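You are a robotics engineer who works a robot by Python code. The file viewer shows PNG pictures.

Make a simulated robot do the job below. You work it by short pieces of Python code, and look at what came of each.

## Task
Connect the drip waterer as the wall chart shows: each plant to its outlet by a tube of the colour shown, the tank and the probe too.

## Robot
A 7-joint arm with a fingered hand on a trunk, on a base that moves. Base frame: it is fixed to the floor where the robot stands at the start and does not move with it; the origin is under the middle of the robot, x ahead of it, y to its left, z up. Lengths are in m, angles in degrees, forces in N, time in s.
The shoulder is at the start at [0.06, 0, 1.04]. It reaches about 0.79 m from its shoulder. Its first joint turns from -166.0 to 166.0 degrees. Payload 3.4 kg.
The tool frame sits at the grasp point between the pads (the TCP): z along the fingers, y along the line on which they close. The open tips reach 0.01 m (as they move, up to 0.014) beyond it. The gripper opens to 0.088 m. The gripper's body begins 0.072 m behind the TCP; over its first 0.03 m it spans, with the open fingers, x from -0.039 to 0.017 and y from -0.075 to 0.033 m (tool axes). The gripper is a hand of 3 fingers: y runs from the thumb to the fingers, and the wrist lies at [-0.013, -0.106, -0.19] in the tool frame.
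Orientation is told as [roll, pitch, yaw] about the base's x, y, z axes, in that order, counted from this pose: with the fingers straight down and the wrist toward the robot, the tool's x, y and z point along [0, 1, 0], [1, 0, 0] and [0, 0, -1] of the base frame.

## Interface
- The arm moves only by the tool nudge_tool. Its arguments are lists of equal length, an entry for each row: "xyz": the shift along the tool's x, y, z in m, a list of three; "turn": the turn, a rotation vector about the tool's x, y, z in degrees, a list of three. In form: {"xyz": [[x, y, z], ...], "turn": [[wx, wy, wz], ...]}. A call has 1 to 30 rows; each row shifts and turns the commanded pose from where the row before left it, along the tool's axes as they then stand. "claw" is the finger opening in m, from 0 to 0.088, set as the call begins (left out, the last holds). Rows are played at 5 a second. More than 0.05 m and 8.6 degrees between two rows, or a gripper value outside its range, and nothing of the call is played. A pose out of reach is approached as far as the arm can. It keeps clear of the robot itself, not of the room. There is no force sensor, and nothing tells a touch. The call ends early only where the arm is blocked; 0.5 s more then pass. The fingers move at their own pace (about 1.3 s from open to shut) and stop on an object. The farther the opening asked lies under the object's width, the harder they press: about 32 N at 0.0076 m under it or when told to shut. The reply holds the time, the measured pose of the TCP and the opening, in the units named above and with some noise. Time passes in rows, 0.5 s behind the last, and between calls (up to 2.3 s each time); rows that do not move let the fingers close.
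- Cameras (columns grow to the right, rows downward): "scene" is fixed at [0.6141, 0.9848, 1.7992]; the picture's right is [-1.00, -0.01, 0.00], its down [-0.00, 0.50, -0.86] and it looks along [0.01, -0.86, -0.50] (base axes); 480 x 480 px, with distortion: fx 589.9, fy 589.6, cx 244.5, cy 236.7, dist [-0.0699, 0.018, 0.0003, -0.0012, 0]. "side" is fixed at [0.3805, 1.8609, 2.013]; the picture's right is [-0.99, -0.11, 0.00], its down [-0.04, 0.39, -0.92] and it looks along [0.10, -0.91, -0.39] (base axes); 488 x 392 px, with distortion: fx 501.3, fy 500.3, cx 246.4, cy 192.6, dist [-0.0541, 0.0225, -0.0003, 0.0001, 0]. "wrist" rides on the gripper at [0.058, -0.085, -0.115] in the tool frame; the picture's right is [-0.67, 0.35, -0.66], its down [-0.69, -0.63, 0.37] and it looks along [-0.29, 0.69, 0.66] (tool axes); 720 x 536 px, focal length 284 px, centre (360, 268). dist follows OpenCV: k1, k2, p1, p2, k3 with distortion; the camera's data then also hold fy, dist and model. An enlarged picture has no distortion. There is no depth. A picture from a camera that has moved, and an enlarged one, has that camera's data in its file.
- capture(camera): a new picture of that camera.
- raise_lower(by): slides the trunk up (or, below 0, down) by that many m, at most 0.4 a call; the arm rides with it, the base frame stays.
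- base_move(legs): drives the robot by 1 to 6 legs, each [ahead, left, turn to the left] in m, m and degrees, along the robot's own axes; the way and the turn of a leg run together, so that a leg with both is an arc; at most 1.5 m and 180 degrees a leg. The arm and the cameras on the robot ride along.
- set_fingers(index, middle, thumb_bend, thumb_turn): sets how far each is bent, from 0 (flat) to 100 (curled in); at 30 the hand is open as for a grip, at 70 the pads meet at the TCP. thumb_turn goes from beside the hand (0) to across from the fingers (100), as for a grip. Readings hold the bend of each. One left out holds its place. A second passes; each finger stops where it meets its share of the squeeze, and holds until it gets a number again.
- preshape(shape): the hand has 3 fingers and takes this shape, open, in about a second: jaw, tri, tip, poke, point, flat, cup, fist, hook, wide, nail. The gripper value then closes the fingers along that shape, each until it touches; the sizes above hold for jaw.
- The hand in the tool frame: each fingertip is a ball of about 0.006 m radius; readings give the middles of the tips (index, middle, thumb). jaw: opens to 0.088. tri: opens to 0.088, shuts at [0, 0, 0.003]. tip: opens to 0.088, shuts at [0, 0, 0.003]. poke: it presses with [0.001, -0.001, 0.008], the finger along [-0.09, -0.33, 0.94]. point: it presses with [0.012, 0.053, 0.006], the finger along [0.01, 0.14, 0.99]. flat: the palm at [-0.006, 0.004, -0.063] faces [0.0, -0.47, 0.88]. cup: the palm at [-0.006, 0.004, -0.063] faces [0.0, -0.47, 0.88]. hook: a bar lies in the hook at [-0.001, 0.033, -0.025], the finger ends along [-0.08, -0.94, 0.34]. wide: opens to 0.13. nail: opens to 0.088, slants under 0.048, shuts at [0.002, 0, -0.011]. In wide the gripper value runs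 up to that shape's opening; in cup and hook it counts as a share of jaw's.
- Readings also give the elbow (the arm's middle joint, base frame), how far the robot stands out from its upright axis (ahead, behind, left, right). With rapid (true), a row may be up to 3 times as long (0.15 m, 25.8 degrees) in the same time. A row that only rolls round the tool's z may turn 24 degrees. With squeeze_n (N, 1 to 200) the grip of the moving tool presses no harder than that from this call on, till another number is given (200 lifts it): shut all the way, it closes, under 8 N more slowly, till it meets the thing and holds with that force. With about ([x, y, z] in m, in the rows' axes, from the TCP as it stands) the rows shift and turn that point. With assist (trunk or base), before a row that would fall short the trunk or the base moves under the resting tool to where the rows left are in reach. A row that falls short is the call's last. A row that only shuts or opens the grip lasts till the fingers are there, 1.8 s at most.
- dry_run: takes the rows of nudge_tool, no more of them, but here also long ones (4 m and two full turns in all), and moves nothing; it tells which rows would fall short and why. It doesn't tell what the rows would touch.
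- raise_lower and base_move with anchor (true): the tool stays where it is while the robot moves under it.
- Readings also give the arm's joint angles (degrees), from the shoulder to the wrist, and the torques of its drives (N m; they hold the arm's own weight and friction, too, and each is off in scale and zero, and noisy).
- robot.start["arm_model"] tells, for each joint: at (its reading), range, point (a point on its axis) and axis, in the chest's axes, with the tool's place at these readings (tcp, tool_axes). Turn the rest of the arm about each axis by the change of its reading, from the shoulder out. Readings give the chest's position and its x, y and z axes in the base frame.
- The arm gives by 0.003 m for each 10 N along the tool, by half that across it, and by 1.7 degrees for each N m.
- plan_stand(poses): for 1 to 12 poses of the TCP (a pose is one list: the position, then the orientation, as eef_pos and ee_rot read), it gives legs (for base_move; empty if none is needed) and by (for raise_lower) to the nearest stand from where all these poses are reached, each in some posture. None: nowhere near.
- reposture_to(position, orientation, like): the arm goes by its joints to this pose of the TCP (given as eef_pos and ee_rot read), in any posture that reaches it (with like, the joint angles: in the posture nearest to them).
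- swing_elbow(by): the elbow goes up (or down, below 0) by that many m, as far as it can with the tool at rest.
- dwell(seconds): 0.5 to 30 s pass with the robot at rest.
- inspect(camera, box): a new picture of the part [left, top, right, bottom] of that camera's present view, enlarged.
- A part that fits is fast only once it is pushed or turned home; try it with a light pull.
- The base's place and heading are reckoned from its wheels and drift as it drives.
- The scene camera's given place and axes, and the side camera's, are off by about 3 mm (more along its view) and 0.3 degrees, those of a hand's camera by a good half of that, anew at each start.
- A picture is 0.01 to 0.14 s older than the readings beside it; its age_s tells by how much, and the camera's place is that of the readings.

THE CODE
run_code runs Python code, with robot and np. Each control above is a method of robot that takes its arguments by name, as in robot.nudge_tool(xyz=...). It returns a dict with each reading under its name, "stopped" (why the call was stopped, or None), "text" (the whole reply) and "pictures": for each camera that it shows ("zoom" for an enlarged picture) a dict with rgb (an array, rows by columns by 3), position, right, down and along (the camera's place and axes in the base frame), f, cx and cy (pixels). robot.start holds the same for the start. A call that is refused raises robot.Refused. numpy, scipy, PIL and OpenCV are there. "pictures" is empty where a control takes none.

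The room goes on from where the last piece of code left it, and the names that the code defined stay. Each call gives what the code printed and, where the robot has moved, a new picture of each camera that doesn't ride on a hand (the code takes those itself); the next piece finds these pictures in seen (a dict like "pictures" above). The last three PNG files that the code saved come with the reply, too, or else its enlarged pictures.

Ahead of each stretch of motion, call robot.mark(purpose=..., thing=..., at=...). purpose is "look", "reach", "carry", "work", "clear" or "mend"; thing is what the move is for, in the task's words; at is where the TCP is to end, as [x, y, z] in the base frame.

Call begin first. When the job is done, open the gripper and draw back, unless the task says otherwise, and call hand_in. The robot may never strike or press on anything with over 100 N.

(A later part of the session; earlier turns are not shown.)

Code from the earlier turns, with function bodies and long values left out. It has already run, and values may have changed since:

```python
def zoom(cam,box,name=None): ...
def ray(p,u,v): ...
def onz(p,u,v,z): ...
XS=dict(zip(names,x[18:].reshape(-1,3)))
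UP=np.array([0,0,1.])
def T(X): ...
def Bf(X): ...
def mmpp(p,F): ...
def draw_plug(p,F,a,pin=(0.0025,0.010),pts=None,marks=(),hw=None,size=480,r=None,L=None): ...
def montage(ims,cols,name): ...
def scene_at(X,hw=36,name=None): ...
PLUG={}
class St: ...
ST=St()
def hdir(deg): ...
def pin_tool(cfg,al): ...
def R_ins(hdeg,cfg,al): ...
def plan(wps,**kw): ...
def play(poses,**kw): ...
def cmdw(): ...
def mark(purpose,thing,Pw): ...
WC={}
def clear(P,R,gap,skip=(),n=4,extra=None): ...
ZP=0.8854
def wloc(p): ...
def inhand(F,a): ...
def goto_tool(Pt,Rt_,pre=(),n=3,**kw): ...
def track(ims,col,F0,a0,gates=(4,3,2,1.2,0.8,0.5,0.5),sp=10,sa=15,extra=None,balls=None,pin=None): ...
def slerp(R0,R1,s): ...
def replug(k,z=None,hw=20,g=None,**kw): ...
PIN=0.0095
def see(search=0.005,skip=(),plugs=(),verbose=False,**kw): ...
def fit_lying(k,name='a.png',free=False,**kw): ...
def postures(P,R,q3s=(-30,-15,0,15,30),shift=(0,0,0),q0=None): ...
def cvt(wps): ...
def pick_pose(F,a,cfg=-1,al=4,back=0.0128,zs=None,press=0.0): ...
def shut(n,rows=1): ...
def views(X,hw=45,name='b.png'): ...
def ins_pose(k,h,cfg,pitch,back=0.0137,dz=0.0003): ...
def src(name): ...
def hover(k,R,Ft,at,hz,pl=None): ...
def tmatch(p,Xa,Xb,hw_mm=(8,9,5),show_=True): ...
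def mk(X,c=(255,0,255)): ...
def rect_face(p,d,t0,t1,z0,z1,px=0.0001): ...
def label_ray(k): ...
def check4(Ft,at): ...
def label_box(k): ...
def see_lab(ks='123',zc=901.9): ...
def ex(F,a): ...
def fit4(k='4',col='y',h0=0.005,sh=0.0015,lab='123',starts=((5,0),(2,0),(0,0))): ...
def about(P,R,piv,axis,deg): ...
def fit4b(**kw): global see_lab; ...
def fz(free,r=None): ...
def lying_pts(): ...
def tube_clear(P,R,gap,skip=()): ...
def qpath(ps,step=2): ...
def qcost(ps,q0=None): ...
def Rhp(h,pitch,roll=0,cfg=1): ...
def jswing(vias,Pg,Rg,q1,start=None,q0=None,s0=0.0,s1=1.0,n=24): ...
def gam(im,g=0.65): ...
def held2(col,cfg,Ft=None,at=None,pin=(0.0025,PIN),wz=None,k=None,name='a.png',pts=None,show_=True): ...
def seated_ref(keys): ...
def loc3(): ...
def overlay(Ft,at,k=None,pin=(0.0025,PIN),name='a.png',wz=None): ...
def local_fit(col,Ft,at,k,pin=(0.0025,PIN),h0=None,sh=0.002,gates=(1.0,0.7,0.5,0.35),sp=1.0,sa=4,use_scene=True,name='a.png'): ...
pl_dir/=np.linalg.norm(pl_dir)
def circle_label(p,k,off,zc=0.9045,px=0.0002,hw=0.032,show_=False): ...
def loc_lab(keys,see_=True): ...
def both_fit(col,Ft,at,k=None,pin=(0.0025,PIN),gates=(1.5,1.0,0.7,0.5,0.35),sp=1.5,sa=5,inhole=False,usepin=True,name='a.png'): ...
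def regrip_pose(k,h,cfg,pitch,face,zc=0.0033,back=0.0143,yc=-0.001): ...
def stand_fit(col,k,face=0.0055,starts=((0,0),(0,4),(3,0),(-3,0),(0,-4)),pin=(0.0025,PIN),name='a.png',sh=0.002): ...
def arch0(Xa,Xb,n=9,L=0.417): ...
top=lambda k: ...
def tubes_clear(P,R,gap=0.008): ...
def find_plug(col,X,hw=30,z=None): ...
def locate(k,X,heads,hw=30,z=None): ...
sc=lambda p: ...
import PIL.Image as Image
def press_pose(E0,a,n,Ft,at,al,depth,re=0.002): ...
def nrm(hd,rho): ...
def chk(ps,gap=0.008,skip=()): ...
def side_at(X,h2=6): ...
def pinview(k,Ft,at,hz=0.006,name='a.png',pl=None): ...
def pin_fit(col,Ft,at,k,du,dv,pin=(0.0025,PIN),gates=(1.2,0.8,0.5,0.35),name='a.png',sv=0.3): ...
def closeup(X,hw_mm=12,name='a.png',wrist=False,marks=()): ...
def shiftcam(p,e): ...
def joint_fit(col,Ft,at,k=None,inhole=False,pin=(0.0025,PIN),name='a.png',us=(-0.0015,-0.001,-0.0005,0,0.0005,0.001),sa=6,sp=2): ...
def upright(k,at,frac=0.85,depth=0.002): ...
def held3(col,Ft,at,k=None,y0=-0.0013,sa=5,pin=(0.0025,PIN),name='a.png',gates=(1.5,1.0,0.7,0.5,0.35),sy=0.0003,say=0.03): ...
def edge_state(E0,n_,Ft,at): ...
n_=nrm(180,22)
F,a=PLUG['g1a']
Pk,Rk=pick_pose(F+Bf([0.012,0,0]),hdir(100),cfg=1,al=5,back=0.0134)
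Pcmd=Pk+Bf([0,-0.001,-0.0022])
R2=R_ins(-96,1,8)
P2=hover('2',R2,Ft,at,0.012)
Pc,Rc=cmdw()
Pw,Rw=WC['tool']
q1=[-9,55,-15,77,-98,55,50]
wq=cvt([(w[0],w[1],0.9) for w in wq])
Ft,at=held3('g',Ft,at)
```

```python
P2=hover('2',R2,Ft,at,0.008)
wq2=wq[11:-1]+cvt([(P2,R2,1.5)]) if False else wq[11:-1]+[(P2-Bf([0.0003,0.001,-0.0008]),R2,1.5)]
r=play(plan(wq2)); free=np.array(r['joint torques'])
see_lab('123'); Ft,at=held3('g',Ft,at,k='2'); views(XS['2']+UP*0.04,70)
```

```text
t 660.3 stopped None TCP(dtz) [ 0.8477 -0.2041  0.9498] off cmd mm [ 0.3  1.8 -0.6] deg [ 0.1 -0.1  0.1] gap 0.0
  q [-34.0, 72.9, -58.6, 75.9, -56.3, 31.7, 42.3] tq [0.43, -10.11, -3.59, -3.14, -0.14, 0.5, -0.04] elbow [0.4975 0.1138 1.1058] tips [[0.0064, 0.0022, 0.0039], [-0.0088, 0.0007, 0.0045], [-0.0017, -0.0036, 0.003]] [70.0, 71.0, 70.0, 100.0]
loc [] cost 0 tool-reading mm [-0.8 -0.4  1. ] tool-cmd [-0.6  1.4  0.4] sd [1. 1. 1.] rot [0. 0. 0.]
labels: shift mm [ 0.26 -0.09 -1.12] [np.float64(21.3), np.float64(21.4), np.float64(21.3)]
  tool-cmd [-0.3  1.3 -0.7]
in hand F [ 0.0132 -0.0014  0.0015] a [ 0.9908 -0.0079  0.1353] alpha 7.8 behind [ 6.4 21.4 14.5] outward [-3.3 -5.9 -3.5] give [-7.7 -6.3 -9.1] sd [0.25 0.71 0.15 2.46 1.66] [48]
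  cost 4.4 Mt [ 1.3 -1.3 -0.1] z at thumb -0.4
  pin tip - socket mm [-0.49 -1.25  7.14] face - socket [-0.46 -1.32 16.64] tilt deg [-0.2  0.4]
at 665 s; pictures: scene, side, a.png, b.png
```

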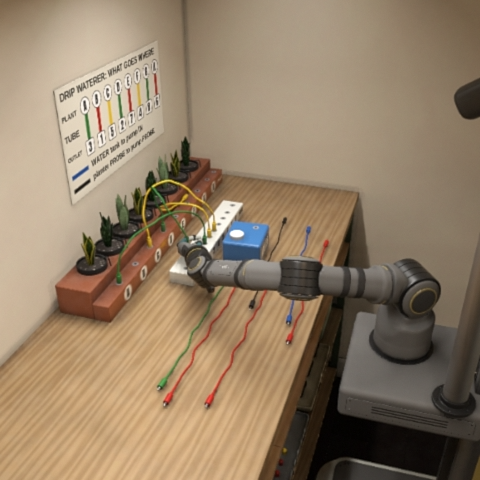

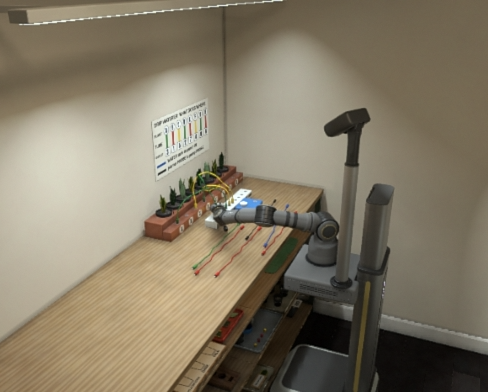

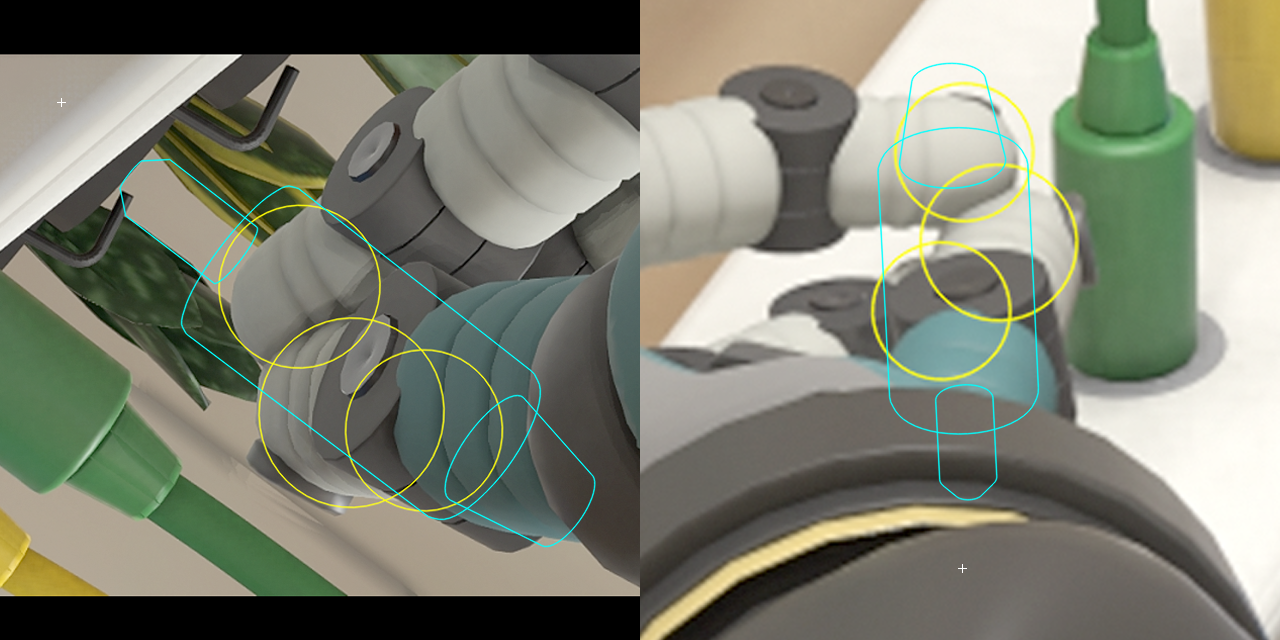

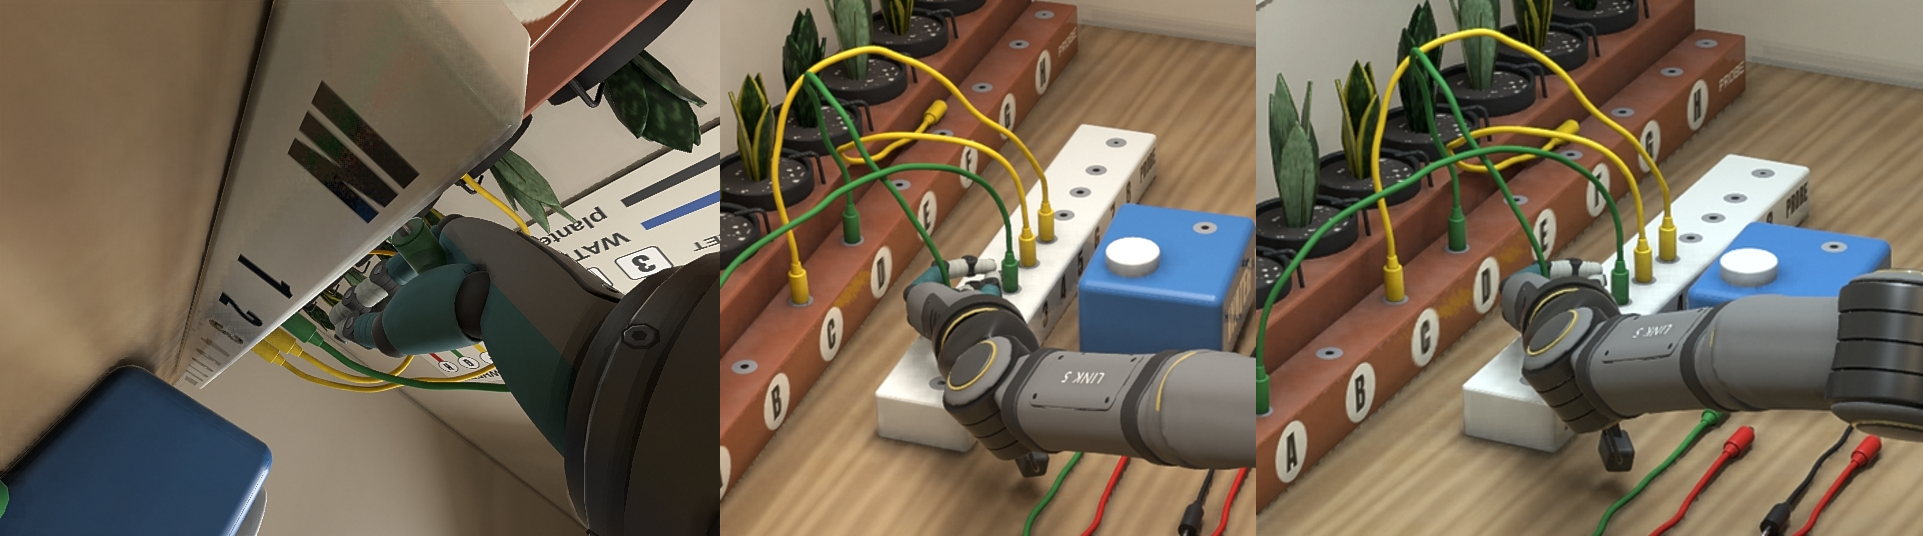

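```python
wz=wloc(zoom('wrist',[340,180,490,292])); Image.fromarray(np.asarray(gam(wz['rgb']))).save('a.png')
closeup(Bf([.86,-.165,.945]),45,name='b.png')
```

```text
at 668 s; pictures: a.png, b.png
```

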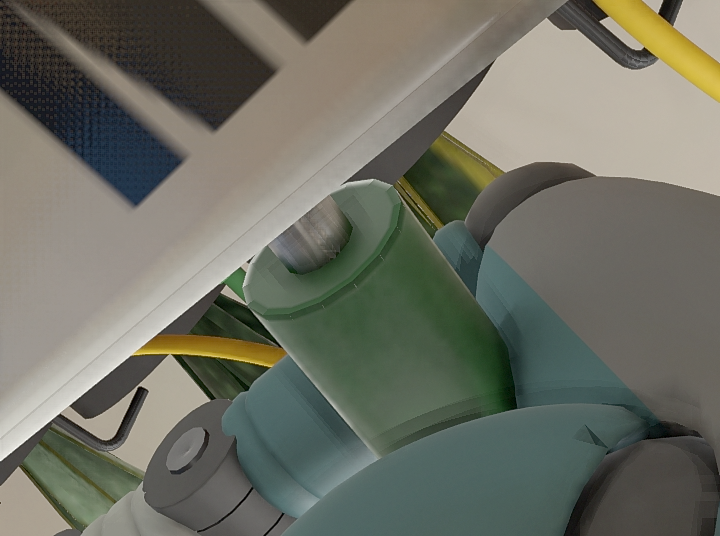

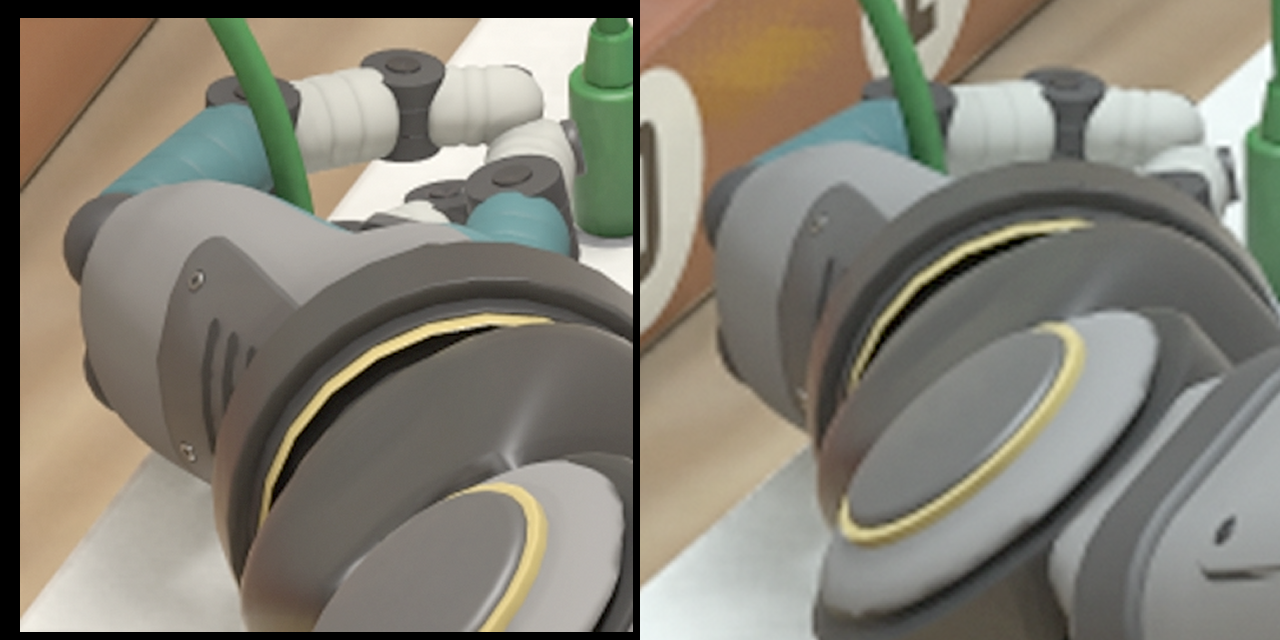

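```python
Pw,Rw=WC['tool']; cam=np.asarray(wz['position']); rd=ray(wz,320,248); print(rd)
rd=rd[1] if isinstance(rd,tuple) else rd; rd=np.asarray(rd)/np.linalg.norm(rd)
dist=0.013*wz['f']/185; F0=cam+rd*dist; print(dist,T(F0))
best=None
for td,tt in((-10,10),(-25,10),(-25,25),(-10,25),(-35,0)):
    a0=Bf([np.tan(np.radians(td)),np.tan(np.radians(tt)),-1]); a0/=np.linalg.norm(a0)
    try: F,a,u=track([wz],'g',F0,a0,gates=(3,2,1.2,0.8,0.5,0.35),sp=8,sa=25)
    except Exception as e: continue
    s=WC['ne'][0]-1.5*WC['so'].cost; print(td,tt,round(s,1),T(F),np.round(T(a),2))
    if best is None or s>best[0]: best=(s,F,a,u)
_,F,a,u=best; print('pin tip',T(F+PIN*a),'in hand',inhand(F,a))
sz=scene_at(F,22); montage([draw_plug(wz,F,a,pts=u[0],hw=25/mmpp(wz,F),pin=(0.0025,PIN),size=640),draw_plug(sz,F,a,hw=60/mmpp(sz,F),pin=(0.0025,PIN),size=640)],2,'a.png')
```

```text
(array([ 0.7225, -0.289 ,  0.9056]), array([ 0.5517, -0.8013,  0.2312]))
0.09568702702702704 [ 0.8468 -0.133   0.9277]
-10 10 56.8 [ 0.8432 -0.1306  0.9315] [-0.53  0.57 -0.63]
-25 10 55.0 [ 0.8448 -0.1317  0.9287] [-0.45  0.5  -0.74]
-25 25 53.7 [ 0.8452 -0.1324  0.932 ] [-0.51  0.55 -0.66]
-10 25 54.2 [ 0.8451 -0.1324  0.9321] [-0.51  0.55 -0.66]
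-35 0 55.2 [ 0.8399 -0.1282  0.9327] [-0.72  0.53 -0.45]
pin tip [ 0.8382 -0.1252  0.9255] in hand (array([ 0.0284, -0.0116, -0.0699]), array([ 0.6968, -0.5852, -0.4148]))
at 670 s; pictures: a.png
```

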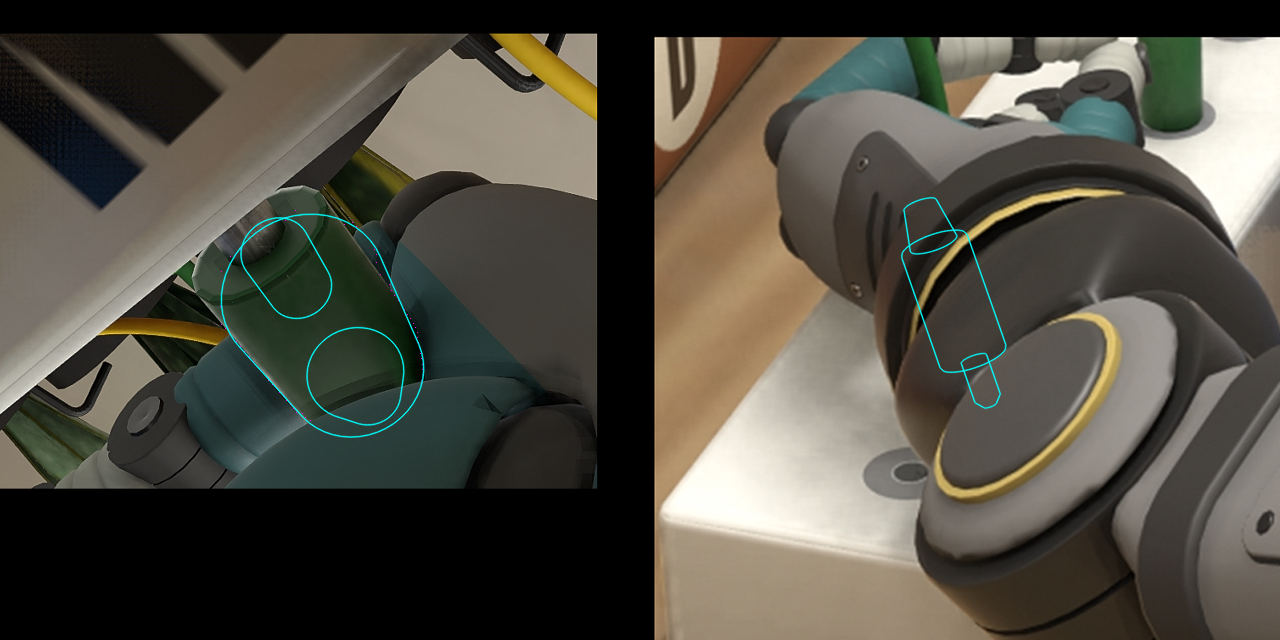

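```python
Pc,Rc=cmdw(); Pn=Pc+Bf([0.004,0.045,0.0])
mark('mend','green tube plug: get it back from inside the hand',Pn)
r=play(plan([(Pn,Rc,5)]))
see(); views(Bf([.86,-.13,.95]),60)
```

```text
t 672.3 stopped None TCP(dtz) [ 0.8521 -0.1599  0.949 ] off cmd mm [ 0.6  1.  -1.4] deg [-0.  -0.1  0.1] gap 0.0
  q [-37.1, 71.9, -55.7, 73.9, -54.0, 37.7, 39.0] tq [0.21, -11.19, -4.22, -3.79, -0.3, 0.68, 0.03] elbow [0.4873 0.1268 1.1061] tips [[0.005, 0.0023, 0.004], [-0.0102, 0.0035, 0.0043], [-0.0027, -0.0016, 0.0027]] [70.0, 71.0, 70.0, 100.0]
loc [] cost 0 tool-reading mm [-1.3  0.4  0.9] tool-cmd [-0.7  1.5 -0.4] sd [1. 1. 1.] rot [0. 0. 0.]
at 674 s; pictures: scene, side, b.png
```

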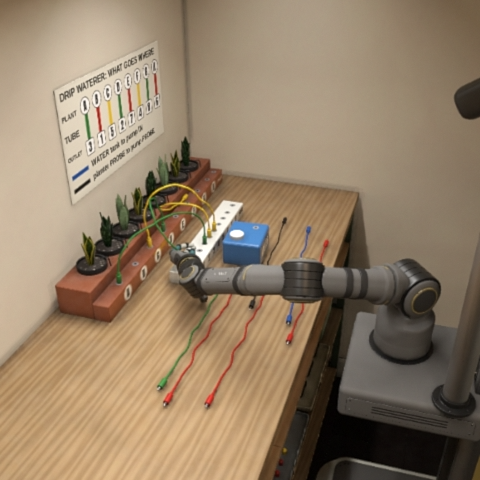

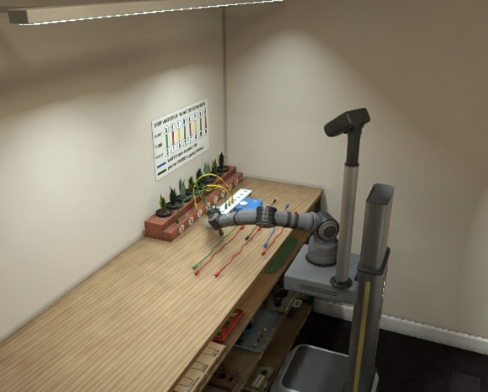

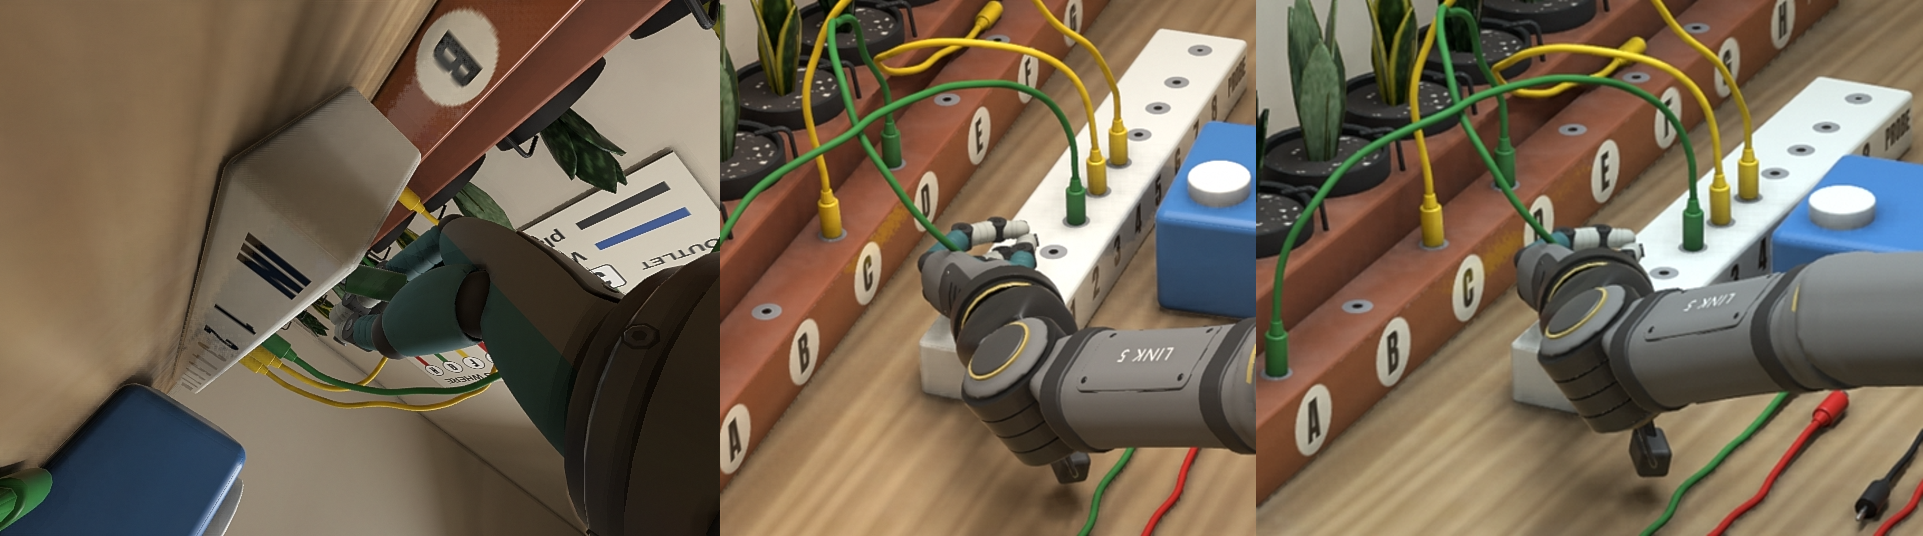

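```python
see_lab('12')
wz=wloc(zoom('wrist',[300,225,450,337])); Image.fromarray(np.asarray(gam(wz['rgb']))).save('a.png')
sz=scene_at(Bf([.88,-.13,.97]),25); sdz=side_at(Bf([.88,-.13,.97]),12); Image.fromarray(np.hstack([np.asarray(gam(sz['rgb']))[:392],np.asarray(gam(sdz['rgb']))])).save('b.png')
```

```text
loc [] cost 0 tool-reading mm [-1.4  0.4  0.9] tool-cmd [-0.8  1.4 -0.4] sd [1. 1. 1.] rot [0. 0. 0.]
labels: shift mm [ 0.42 -2.86 -0.6 ] [np.float64(21.2), np.float64(21.2)]
  tool-cmd [-0.3 -1.5 -1. ]
at 679 s; pictures: a.png, b.png
```

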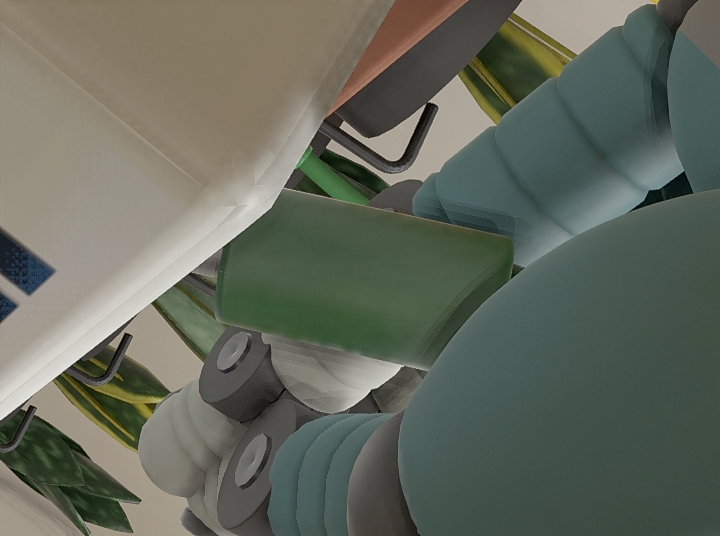

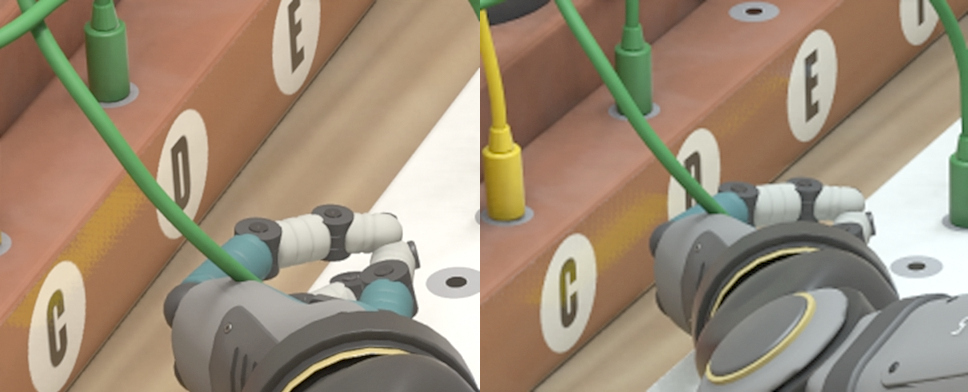

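```python
Pc,Rc=cmdw(); WC['tool']=(Pc+Bf([0.0003,0.001,-0.0008]),Rc); Pw,Rw=WC['tool']
Pk,Rk=pick_pose(Bf([0.872,0.085,ZP]),hdir(104),cfg=1,al=6,back=0.0134); Pe=Pk+UP*0.006
q1=postures(Pe,Rk,q3s=(0,),q0=[0,50,0,65,0,30,0])[0]; print(np.round(q1))
wq=jswing([(0.25,Bf([.856,-.09,.972])),(0.55,Bf([.865,.0,.965])),(0.8,Bf([.873,.06,.93]))],Pe,Rk,q1,s0=0.2,s1=0.85,n=20)
ps=plan(cvt([(w[0],w[1],1.0) for w in wq])); chk(ps)
mark('mend','green tube plug: lay it on the table to grip anew',Pe)
r=play(ps); see(); views(Bf([.88,.05,.92]),60)
```

```text
[ -2.  47.   0.  71.  26.  28. -30.]
qcost (np.float64(5.268896799122807), np.float64(329.14708880007606), np.float64(26.49450308162594), 8.86560484232915e-05, [6, 48, 13, 71, 8, 26, -19])
sim (23, [('mtip-table', 8.0), ('mid-table', 12.9), ('cam-table', 16.3), ('index-pump', 21.2), ('itip-pump', 21.3)], [6, 48, 13, 71, 8, 26, -19], 0.0001)
tubes {'g3': ('mid', 63.7), 'y2': ('mtip', 114.3), 'y1': ('mid', 85.8), 'g1': ('mtip', -5.3)}
t 684.7 stopped None TCP(dtz) [0.8751 0.0734 0.8987] off cmd mm [0.6 0.8 1.5] deg [ 0.   0.1 -0.2] gap 0.0
  q [5.9, 48.1, 13.3, 69.8, 7.8, 27.1, -17.9] tq [-0.24, -12.21, 2.01, -6.3, 0.16, -0.31, 0.08] elbow [ 0.486  -0.0188  1.1926] tips [[0.0032, -0.0018, 0.0023], [-0.0113, 0.0015, 0.0055], [-0.0038, -0.0009, 0.0021]] [71.0, 70.0, 70.0, 100.0]
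loc [] cost 0 tool-reading mm [-0.5 -1.  -1. ] tool-cmd [ 0.1 -0.2  0.5] sd [1. 1. 1.] rot [0. 0. 0.]
at 685 s; pictures: scene, side, b.png
```

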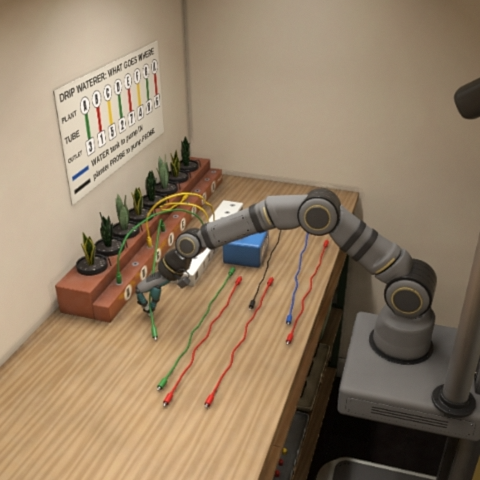

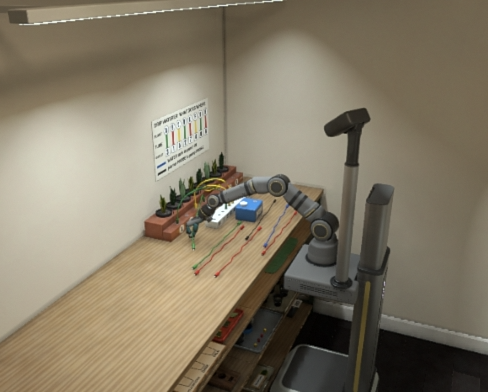

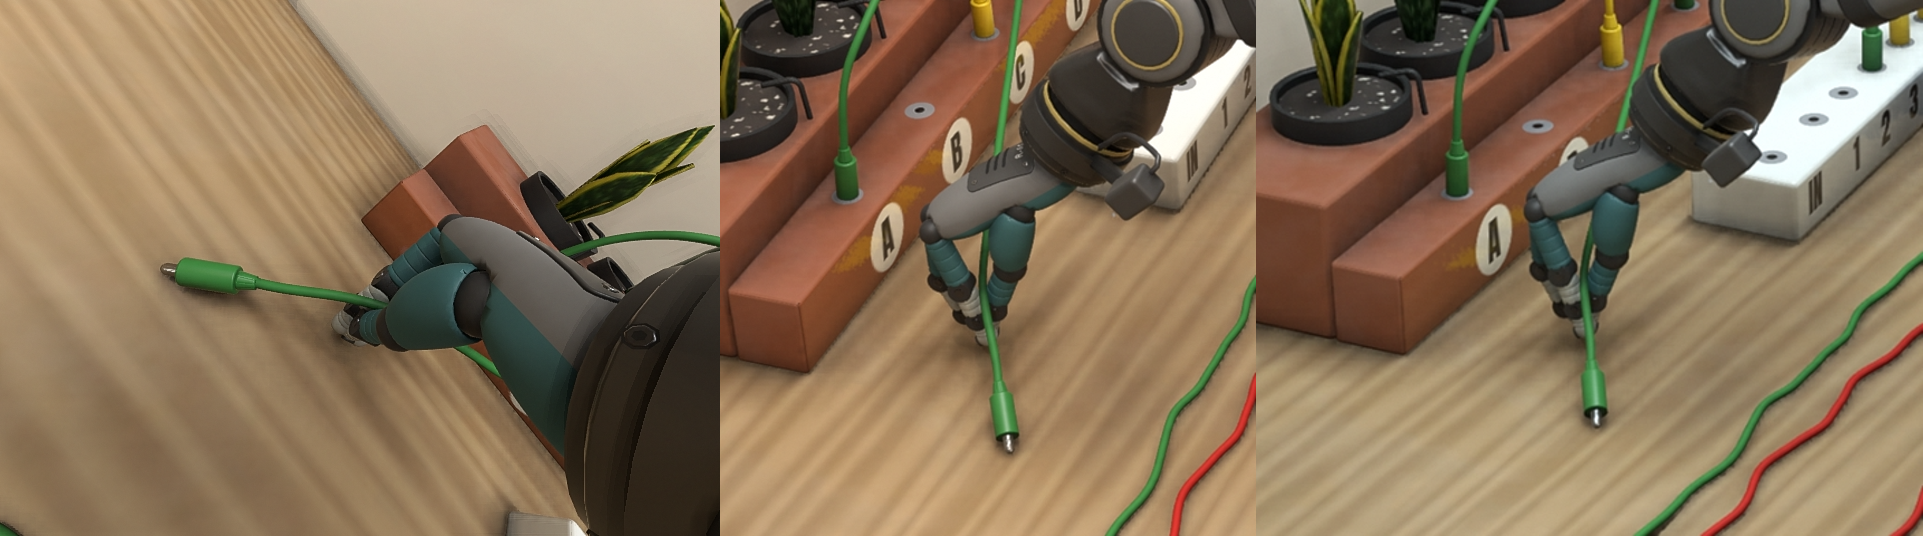

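```python
Pc,Rc=cmdw(); r=play(plan([(Pc+hdir(118)*0.012,Rc,3),(Pc+hdir(118)*0.03+UP*0.004,Rc,3)]),claw=0.026,squeeze_n=6); free=np.array(r['joint torques'])
X=onz(sc(robot.capture(camera='scene')['pictures']['scene']),155,333,ZP); im=locate('g1a',X,[100,115,130,145],hw=18)
see(); loc_lab('BC',see_=False); F,a=fit_lying('g1a')
```

```text
t 686.8 stopped None TCP(dtz) [0.8605 0.1005 0.9012] off cmd mm [ 0.1  1.4 -0. ] deg [-0.1  0.2 -0.3] gap 0.024
  q [2.3, 44.6, 11.7, 74.8, 7.3, 24.7, -14.2] tq [-0.11, -11.13, 1.18, -7.22, 0.04, -0.37, 0.09] elbow [ 0.4775 -0.0063  1.2072] tips [[0.0058, 0.0183, 0.003], [-0.0086, 0.0189, 0.0046], [-0.0005, -0.0199, 0.003]] [58.0, 58.0, 59.0, 100.0]
g1a [0.8487 0.1326 0.8855] yaw 112.1 pitch 0.3 [116] 11.1
loc [] cost 0 tool-reading mm [-0.6 -0.8  0. ] tool-cmd [-0.5  0.7  0. ] sd [1. 1. 1.] rot [0. 0. 0.]
 label B [ -1.4  901.46  21.36   5.  ]
Traceback (most recent call last):
  File "code458", line 3, in <module>
    see(); loc_lab('BC',see_=False); F,a=fit_lying('g1a')
           ~~~~~~~^^^^^^^^^^^^^^^^^
  File "code355", line 6, in loc_lab
    X=XS[k]-pl_n*OFF; X[2]=0.90445; p=wrist_loc(X,int(np.clip(17/np.linalg.norm(X-cam),70,170))); o,im=circle_label(p,k,OFF); D=(X-cam)@pl_n; sg=0.25 if o[3]>70 else 0.5; print(' label',k,o)
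                                                                                                       ~~~~~~~~~~~~^^^^^^^^^
  File "code354", line 15, in circle_label
    pts=np.array(pts); so=least_squares(lambda x:np.linalg.norm(pts-x[:2],axis=1)-x[2],[cc[0],cc[1],R0],loss='cauchy',f_scale=1.0); cc,R0=so.x[:2],so.x[2]
                          ~~~~~~~~~~~~~^^^^^^^^^^^^^^^^^^^^^^^^^^^^^^^^^^^^^^^^^^^^^^^^^^^^^^^^^^^^^^^^^^^^^^^^^^^^^^^^^^^^^^^^^^^
  File "code354", line 15, in <lambda>
    pts=np.array(pts); so=least_squares(lambda x:np.linalg.norm(pts-x[:2],axis=1)-x[2],[cc[0],cc[1],R0],loss='cauchy',f_scale=1.0); cc,R0=so.x[:2],so.x[2]
                                                                ~~~^~~~~~
ValueError: operands could not be broadcast together with shapes (0,) (2,)
at 687 s; pictures: scene, side, 3407_zoom.png, 3408_zoom.png, 3409_zoom.png
```

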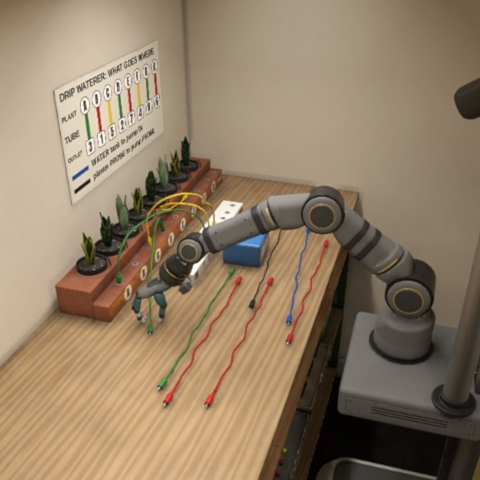

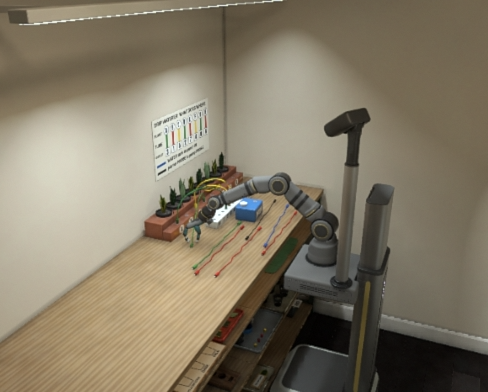

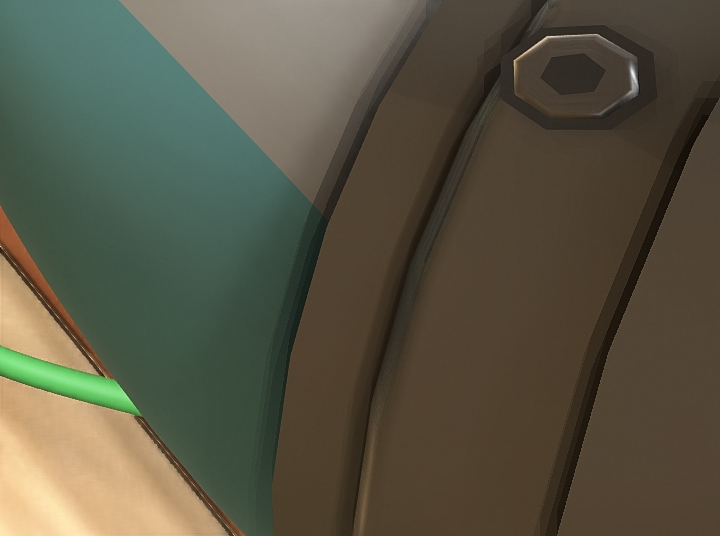

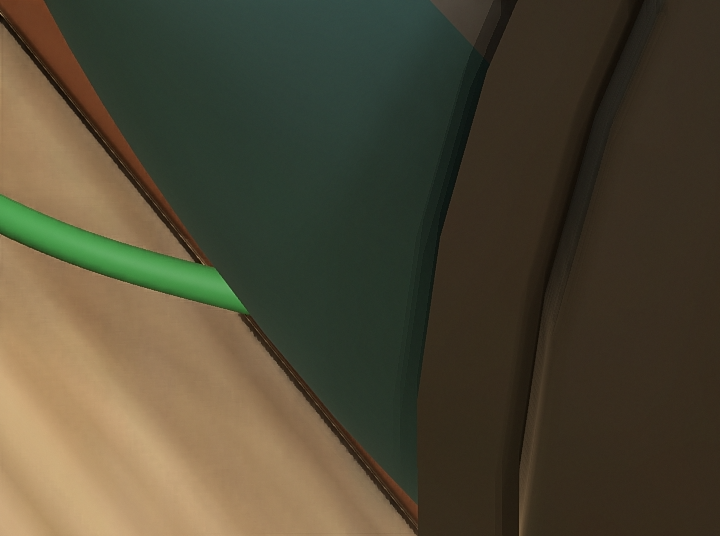

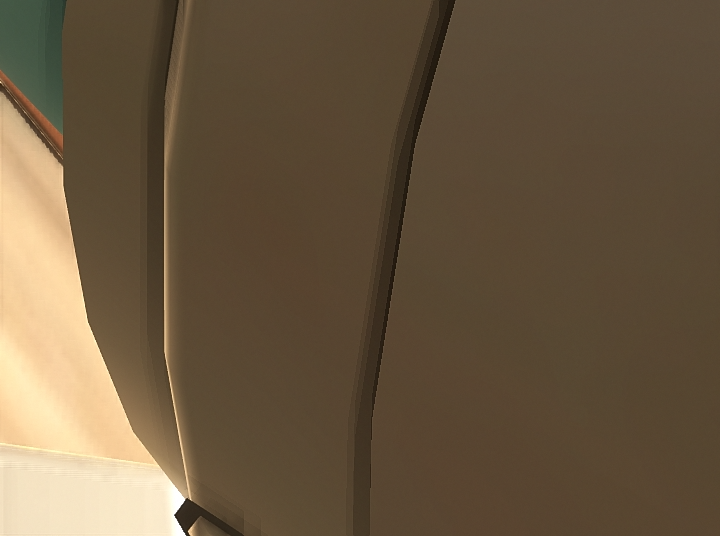

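```python
FOFF=Bf([0.0002,0.0014,-0.0010])
def guess(off=None):
    see(); Pc,Rc=cmdw(); e=Pc+(FOFF if off is None else off)-WC['tool'][0]; WC['tool']=(WC['tool'][0]+e,WC['tool'][1]); WC['pose']=(WC['pose'][0]+e,WC['pose'][1])
def descend(F,a,cfg,al=4,back=0.0132,press=0.0032,claw=0.023,hi=0.012):
    Pk,Rk=pick_pose(F,a,cfg=cfg,al=al,back=back,press=press); r=goto_tool(Pk,Rk,pre=[(Pk+UP*hi,Rk,2.5)],n=2.5,claw=claw,squeeze_n=6); return r
def closeon(col,cfg,n=12):
    shut(6); shut(n); guess(FOFF+UP*0.003); return held3(col,np.array([cfg*0.0132-0.002,-0.0013,0.0045]),pin_tool(cfg,4))
guess(); F,a=fit_lying('g1a',name='b.png')
mark('reach','green tube, other plug (for outlet 2)',pick_pose(F,a,cfg=1)[0])
r=descend(F,a,1); print(fz(free))
Ft,at=closeon('g',1)
```

```text
loc [] cost 0 tool-reading mm [-0.6 -0.8  0. ] tool-cmd [-0.5  0.7  0. ] sd [1. 1. 1.] rot [0. 0. 0.]
g1a moved mm [ 0.5 -0.3 -0.2] deg 0.7 [152] 9.5
t 688.3 stopped None TCP(dtz) [0.8544 0.1205 0.8904] off cmd mm [1.1 0.2 2.3] deg [ 0.2 -0.  -0.1] gap 0.0225
  q [3.9, 46.9, 16.6, 73.7, 6.2, 25.8, -22.5] tq [0.87, -9.56, 1.22, -4.7, 0.0, -0.03, -0.03] elbow [ 0.4826 -0.0111  1.1974] tips [[0.0058, 0.0183, 0.003], [-0.0086, 0.0166, 0.0032], [0.0009, -0.0183, 0.0031]] [59.0, 59.0, 60.0, 100.0]
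[0.7 0.6 2.6]
t 689.6 stopped None TCP(dtz) [0.8531 0.1214 0.8891] off cmd mm [-0.2  1.1  1. ] deg [ 0.2 -0.  -0.1] gap 0.01
  q [3.9, 46.9, 16.6, 73.9, 6.2, 25.7, -22.5] tq [0.1, -9.25, 1.32, -5.29, 0.0, -0.09, 0.04] elbow [ 0.4826 -0.0111  1.1974] tips [[0.0049, 0.0096, 0.0033], [-0.009, 0.0109, 0.0029], [-0.0002, -0.0124, 0.0018]] [67.0, 67.0, 65.0, 100.0]
t 690.1 stopped None TCP(dtz) [0.8533 0.1216 0.8892] off cmd mm [-0.1  1.3  1.1] deg [ 0.2 -0.  -0.1] gap 0.008
  q [3.9, 46.9, 16.6, 73.9, 6.2, 25.6, -22.5] tq [0.37, -9.67, 1.27, -4.62, -0.02, -0.18, 0.01] elbow [ 0.4826 -0.0111  1.1974] tips [[0.0053, 0.0086, 0.0042], [-0.009, 0.0109, 0.0029], [0.0004, -0.0115, 0.0018]] [67.0, 67.0, 66.0, 100.0]
loc [] cost 0 tool-reading mm [ 0.  -0.7 -0.1] tool-cmd [-0.1  0.6  1. ] sd [1. 1. 1.] rot [0. 0. 0.]
in hand F [ 0.0108 -0.0014  0.0043] a [ 0.997  -0.0123  0.0765] alpha 4.4 behind [ 5.6 20.  10.5] outward [-0.3 -0.1  1.7] give [-2.6 -0.4 -2.9] sd [0.29 0.12 0.38 1.07 1.68] [92]
  cost 6.0 Mt [-1.1 -1.3  3.4] z at thumb 3.39
at 690 s; pictures: scene, side, b.png, a.png
```

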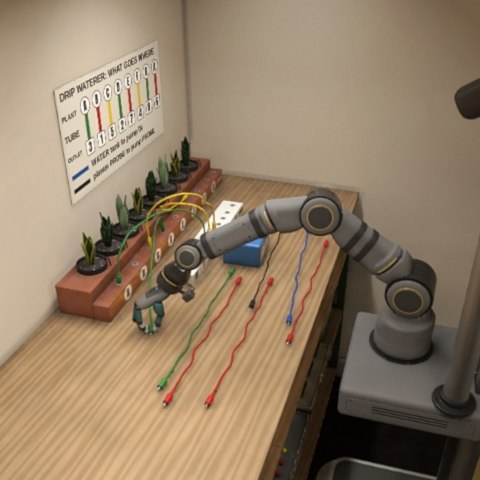

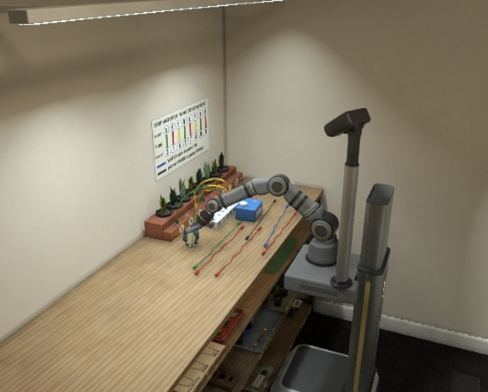

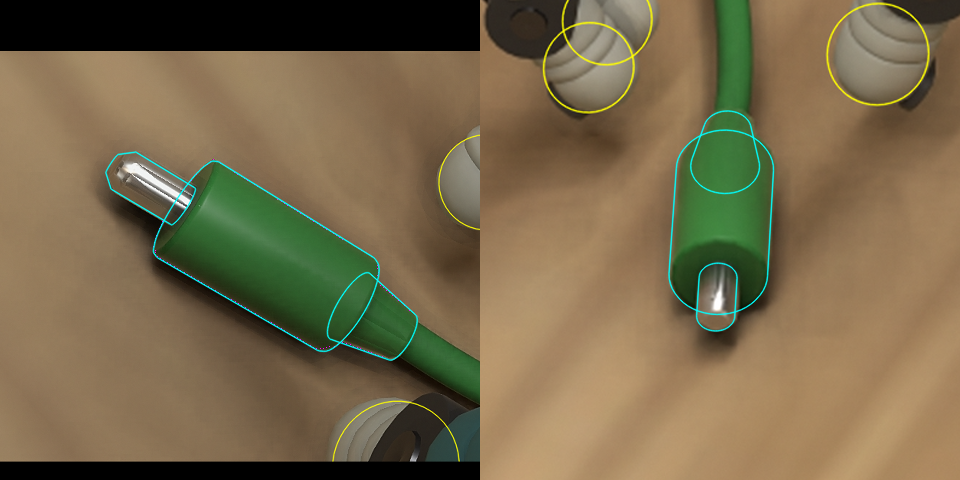

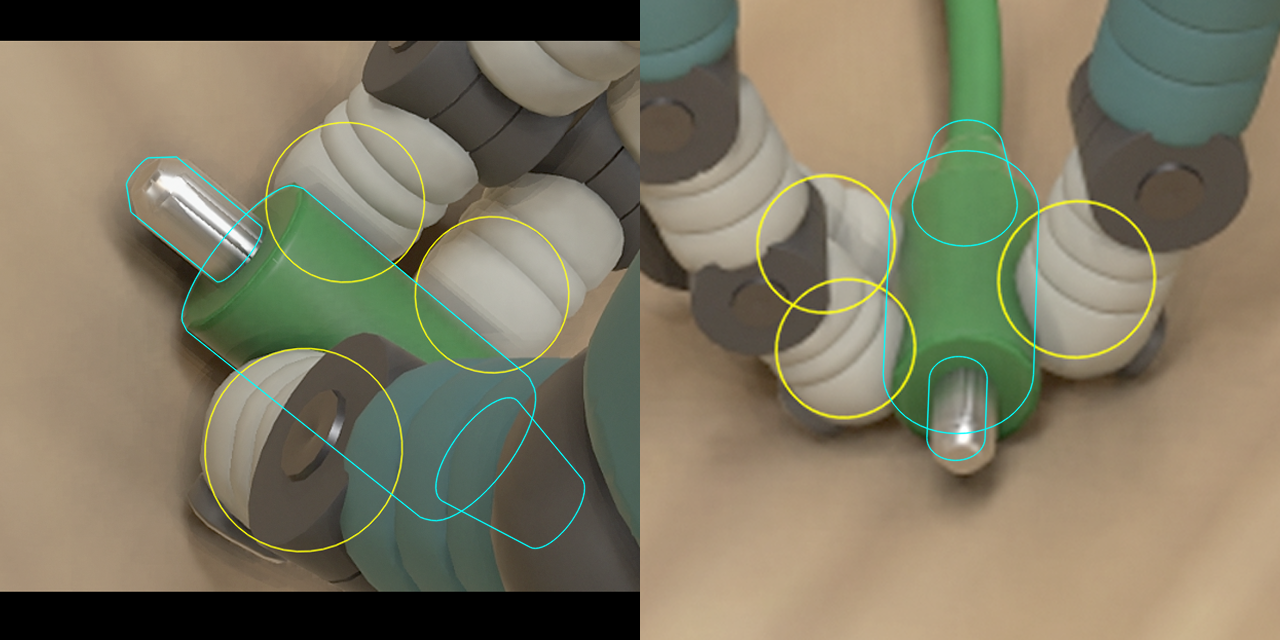

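```python
Ft=Ft+[0,0,0.0006]; E0=Bf([0.9625,0.093,0.928]); n_=nrm(180,20); P1,R1=press_pose(E0,pl_dir,n_,Ft,at,7,-0.0025)
Pc,Rc=cmdw(); WC['tool']=(Pc+FOFF,Rc); Pw,Rw=WC['tool']
ps=plan(cvt([(Pw+UP*0.015,Rw,1.5),(Bf([.905,.105,.945]),slerp(Rw,R1,0.6),2.5),(P1+n_*0.008,R1,2),(P1,R1,1.5)])); chk(ps[2:])
mark('carry','green tube plug for outlet 2: seat it deeper in the fingers at the ledge edge',P1)
r=play(ps); free=np.array(r['joint torques'])
loc_lab('AB'); Ft,at=held3('g',Ft,at); g,sw,s_=edge_state(E0,n_,Ft,at)
```

```text
qcost (np.float64(5.412539073949112), np.float64(102.55376727594266), np.float64(9.184176861148933), 6.384165556612462e-05, [-9, 53, -4, 61, 9, 9, 2])
sim (7, [('ttip-ledge', 6.0), ('mtip-ledge', 6.7), ('itip-ledge', 8.7), ('mid-pots', 14.1), ('mid-ledge', 19.7)], [-9, 53, -4, 61, 9, 9, 2], 0.0001)
tubes {'g3': ('mid', 49.9), 'y2': ('flange', 281.1), 'y1': ('flange', 194.8), 'g1': ('mtip', 29.4)}
t 692.2 stopped None TCP(dtz) [0.959  0.0931 0.9439] off cmd mm [0.6 0.9 0.3] deg [ 0.2  0.2 -0.2] gap 0.0081
  q [-9.0, 52.9, -4.1, 60.1, 8.7, 9.9, 2.8] tq [0.01, -12.28, -0.03, -7.66, 0.08, -0.86, 0.12] elbow [0.4994 0.0302 1.1754] tips [[0.0047, 0.009, 0.0028], [-0.009, 0.0109, 0.0029], [-0.0004, -0.0097, 0.0009]] [67.0, 67.0, 66.0, 100.0]
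loc ['B'] cost 0.2 tool-reading mm [-0.2  0.4 -0.8] tool-cmd [ 0.4  1.3 -0.5] sd [0.65 1.36 0.74] rot [ 0.04 -0.01  0.02]
 label A [ -0.07 905.15  20.33  72.  ]
 label B [ -0.26 904.39  20.46  79.  ]
 shift [-0.01  0.18 -0.3 ] tool-cmd [ 0.4  1.4 -0.8] [('ttip-ledge', 5.3), ('mtip-ledge', 5.8)]
in hand F [ 0.0113 -0.001   0.005 ] a [0.9997 0.0231 0.0078] alpha 0.4 behind [ 6.4 20.1 11.9] outward [2.1 1.9 4. ] give [-2.1  0.1 -4. ] sd [0.37 0.28 0.38 1.14 2.01] [33]
  cost 4.6 Mt [-0.7 -1.3  4.9] z at thumb 4.89
gap to edge 1.8 sideways 0.1 plug slope to edge 6.7 [('ttip-ledge', 5.3), ('mtip-ledge', 5.8), ('itip-ledge', 7.9)]
at 696 s; pictures: scene, side, a.png
```

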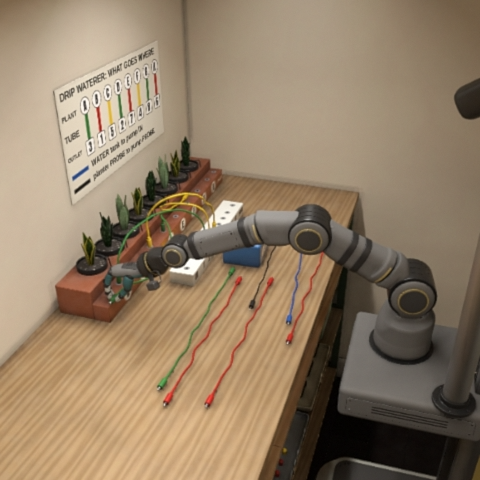

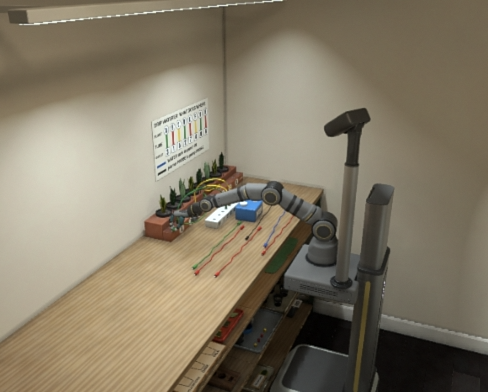

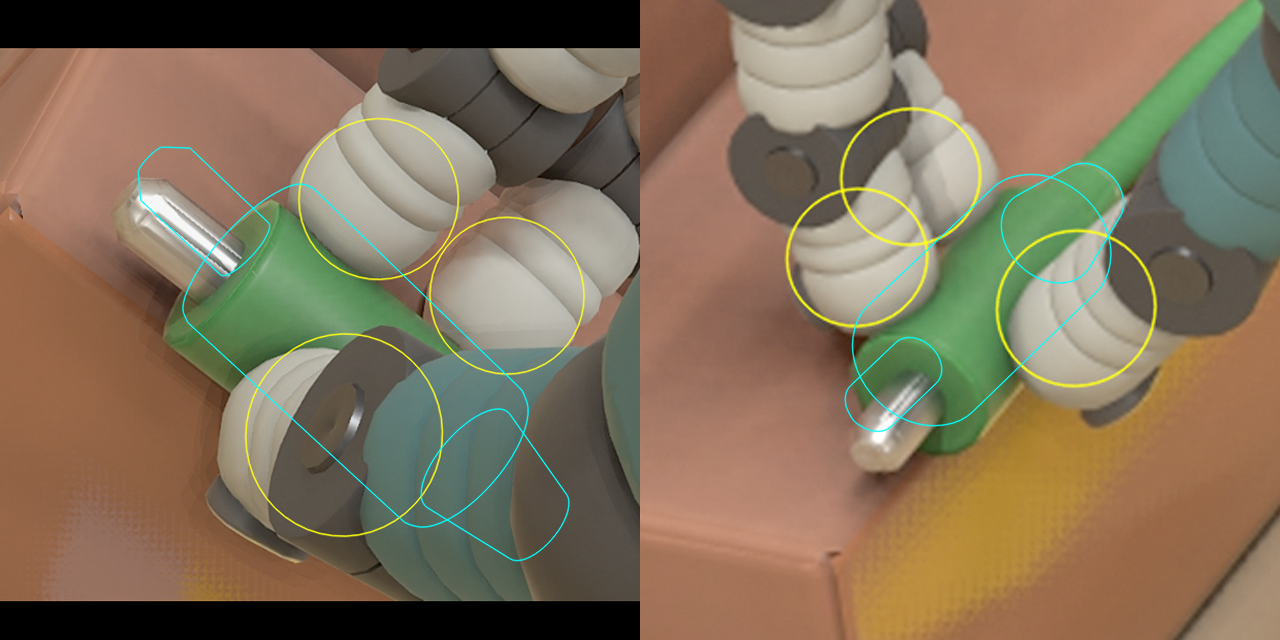

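```python
loc_lab('AB'); Ft,at=held3('g',np.array([0.011,-0.0015,0.008]),pin_tool(1,5),gates=(2.5,1.5,1.0,0.7,0.5,0.35)); g,sw,s_=edge_state(E0,n_,Ft,at); print(ST.last['fingertips'])
```

```text
loc ['B'] cost 0.2 tool-reading mm [-0.2  0.2 -0.7] tool-cmd [ 0.5  1.1 -0.4] sd [0.65 1.36 0.74] rot [ 0.03 -0.01  0.02]
 label A [ -0.09 905.02  20.34  70.  ]
 label B [ -0.06 904.74  20.42  72.  ]
 shift [-0.13  0.27 -0.21] tool-cmd [ 0.3  1.4 -0.7] [('ttip-ledge', 5.4), ('mtip-ledge', 6.0)]
in hand F [ 0.0105 -0.0014  0.0091] a [ 0.9926 -0.0094  0.1213] alpha 7.0 behind [ 6.7 20.3 11.8] outward [5.5 3.8 6.8] give [-0.8  0.1 -2.5] sd [0.34 0.22 0.3  0.93 1.79] [87]
  cost 6.5 Mt [-1.4 -1.2  7.6] z at thumb 7.66
gap to edge -0.9 sideways 0.2 plug slope to edge 0.2 [('ttip-ledge', 5.4), ('mtip-ledge', 6.0), ('itip-ledge', 8.1)]
[[0.0047, 0.009, 0.0028], [-0.009, 0.0109, 0.0029], [-0.0004, -0.0097, 0.0009]]
at 696 s; pictures: a.png
```

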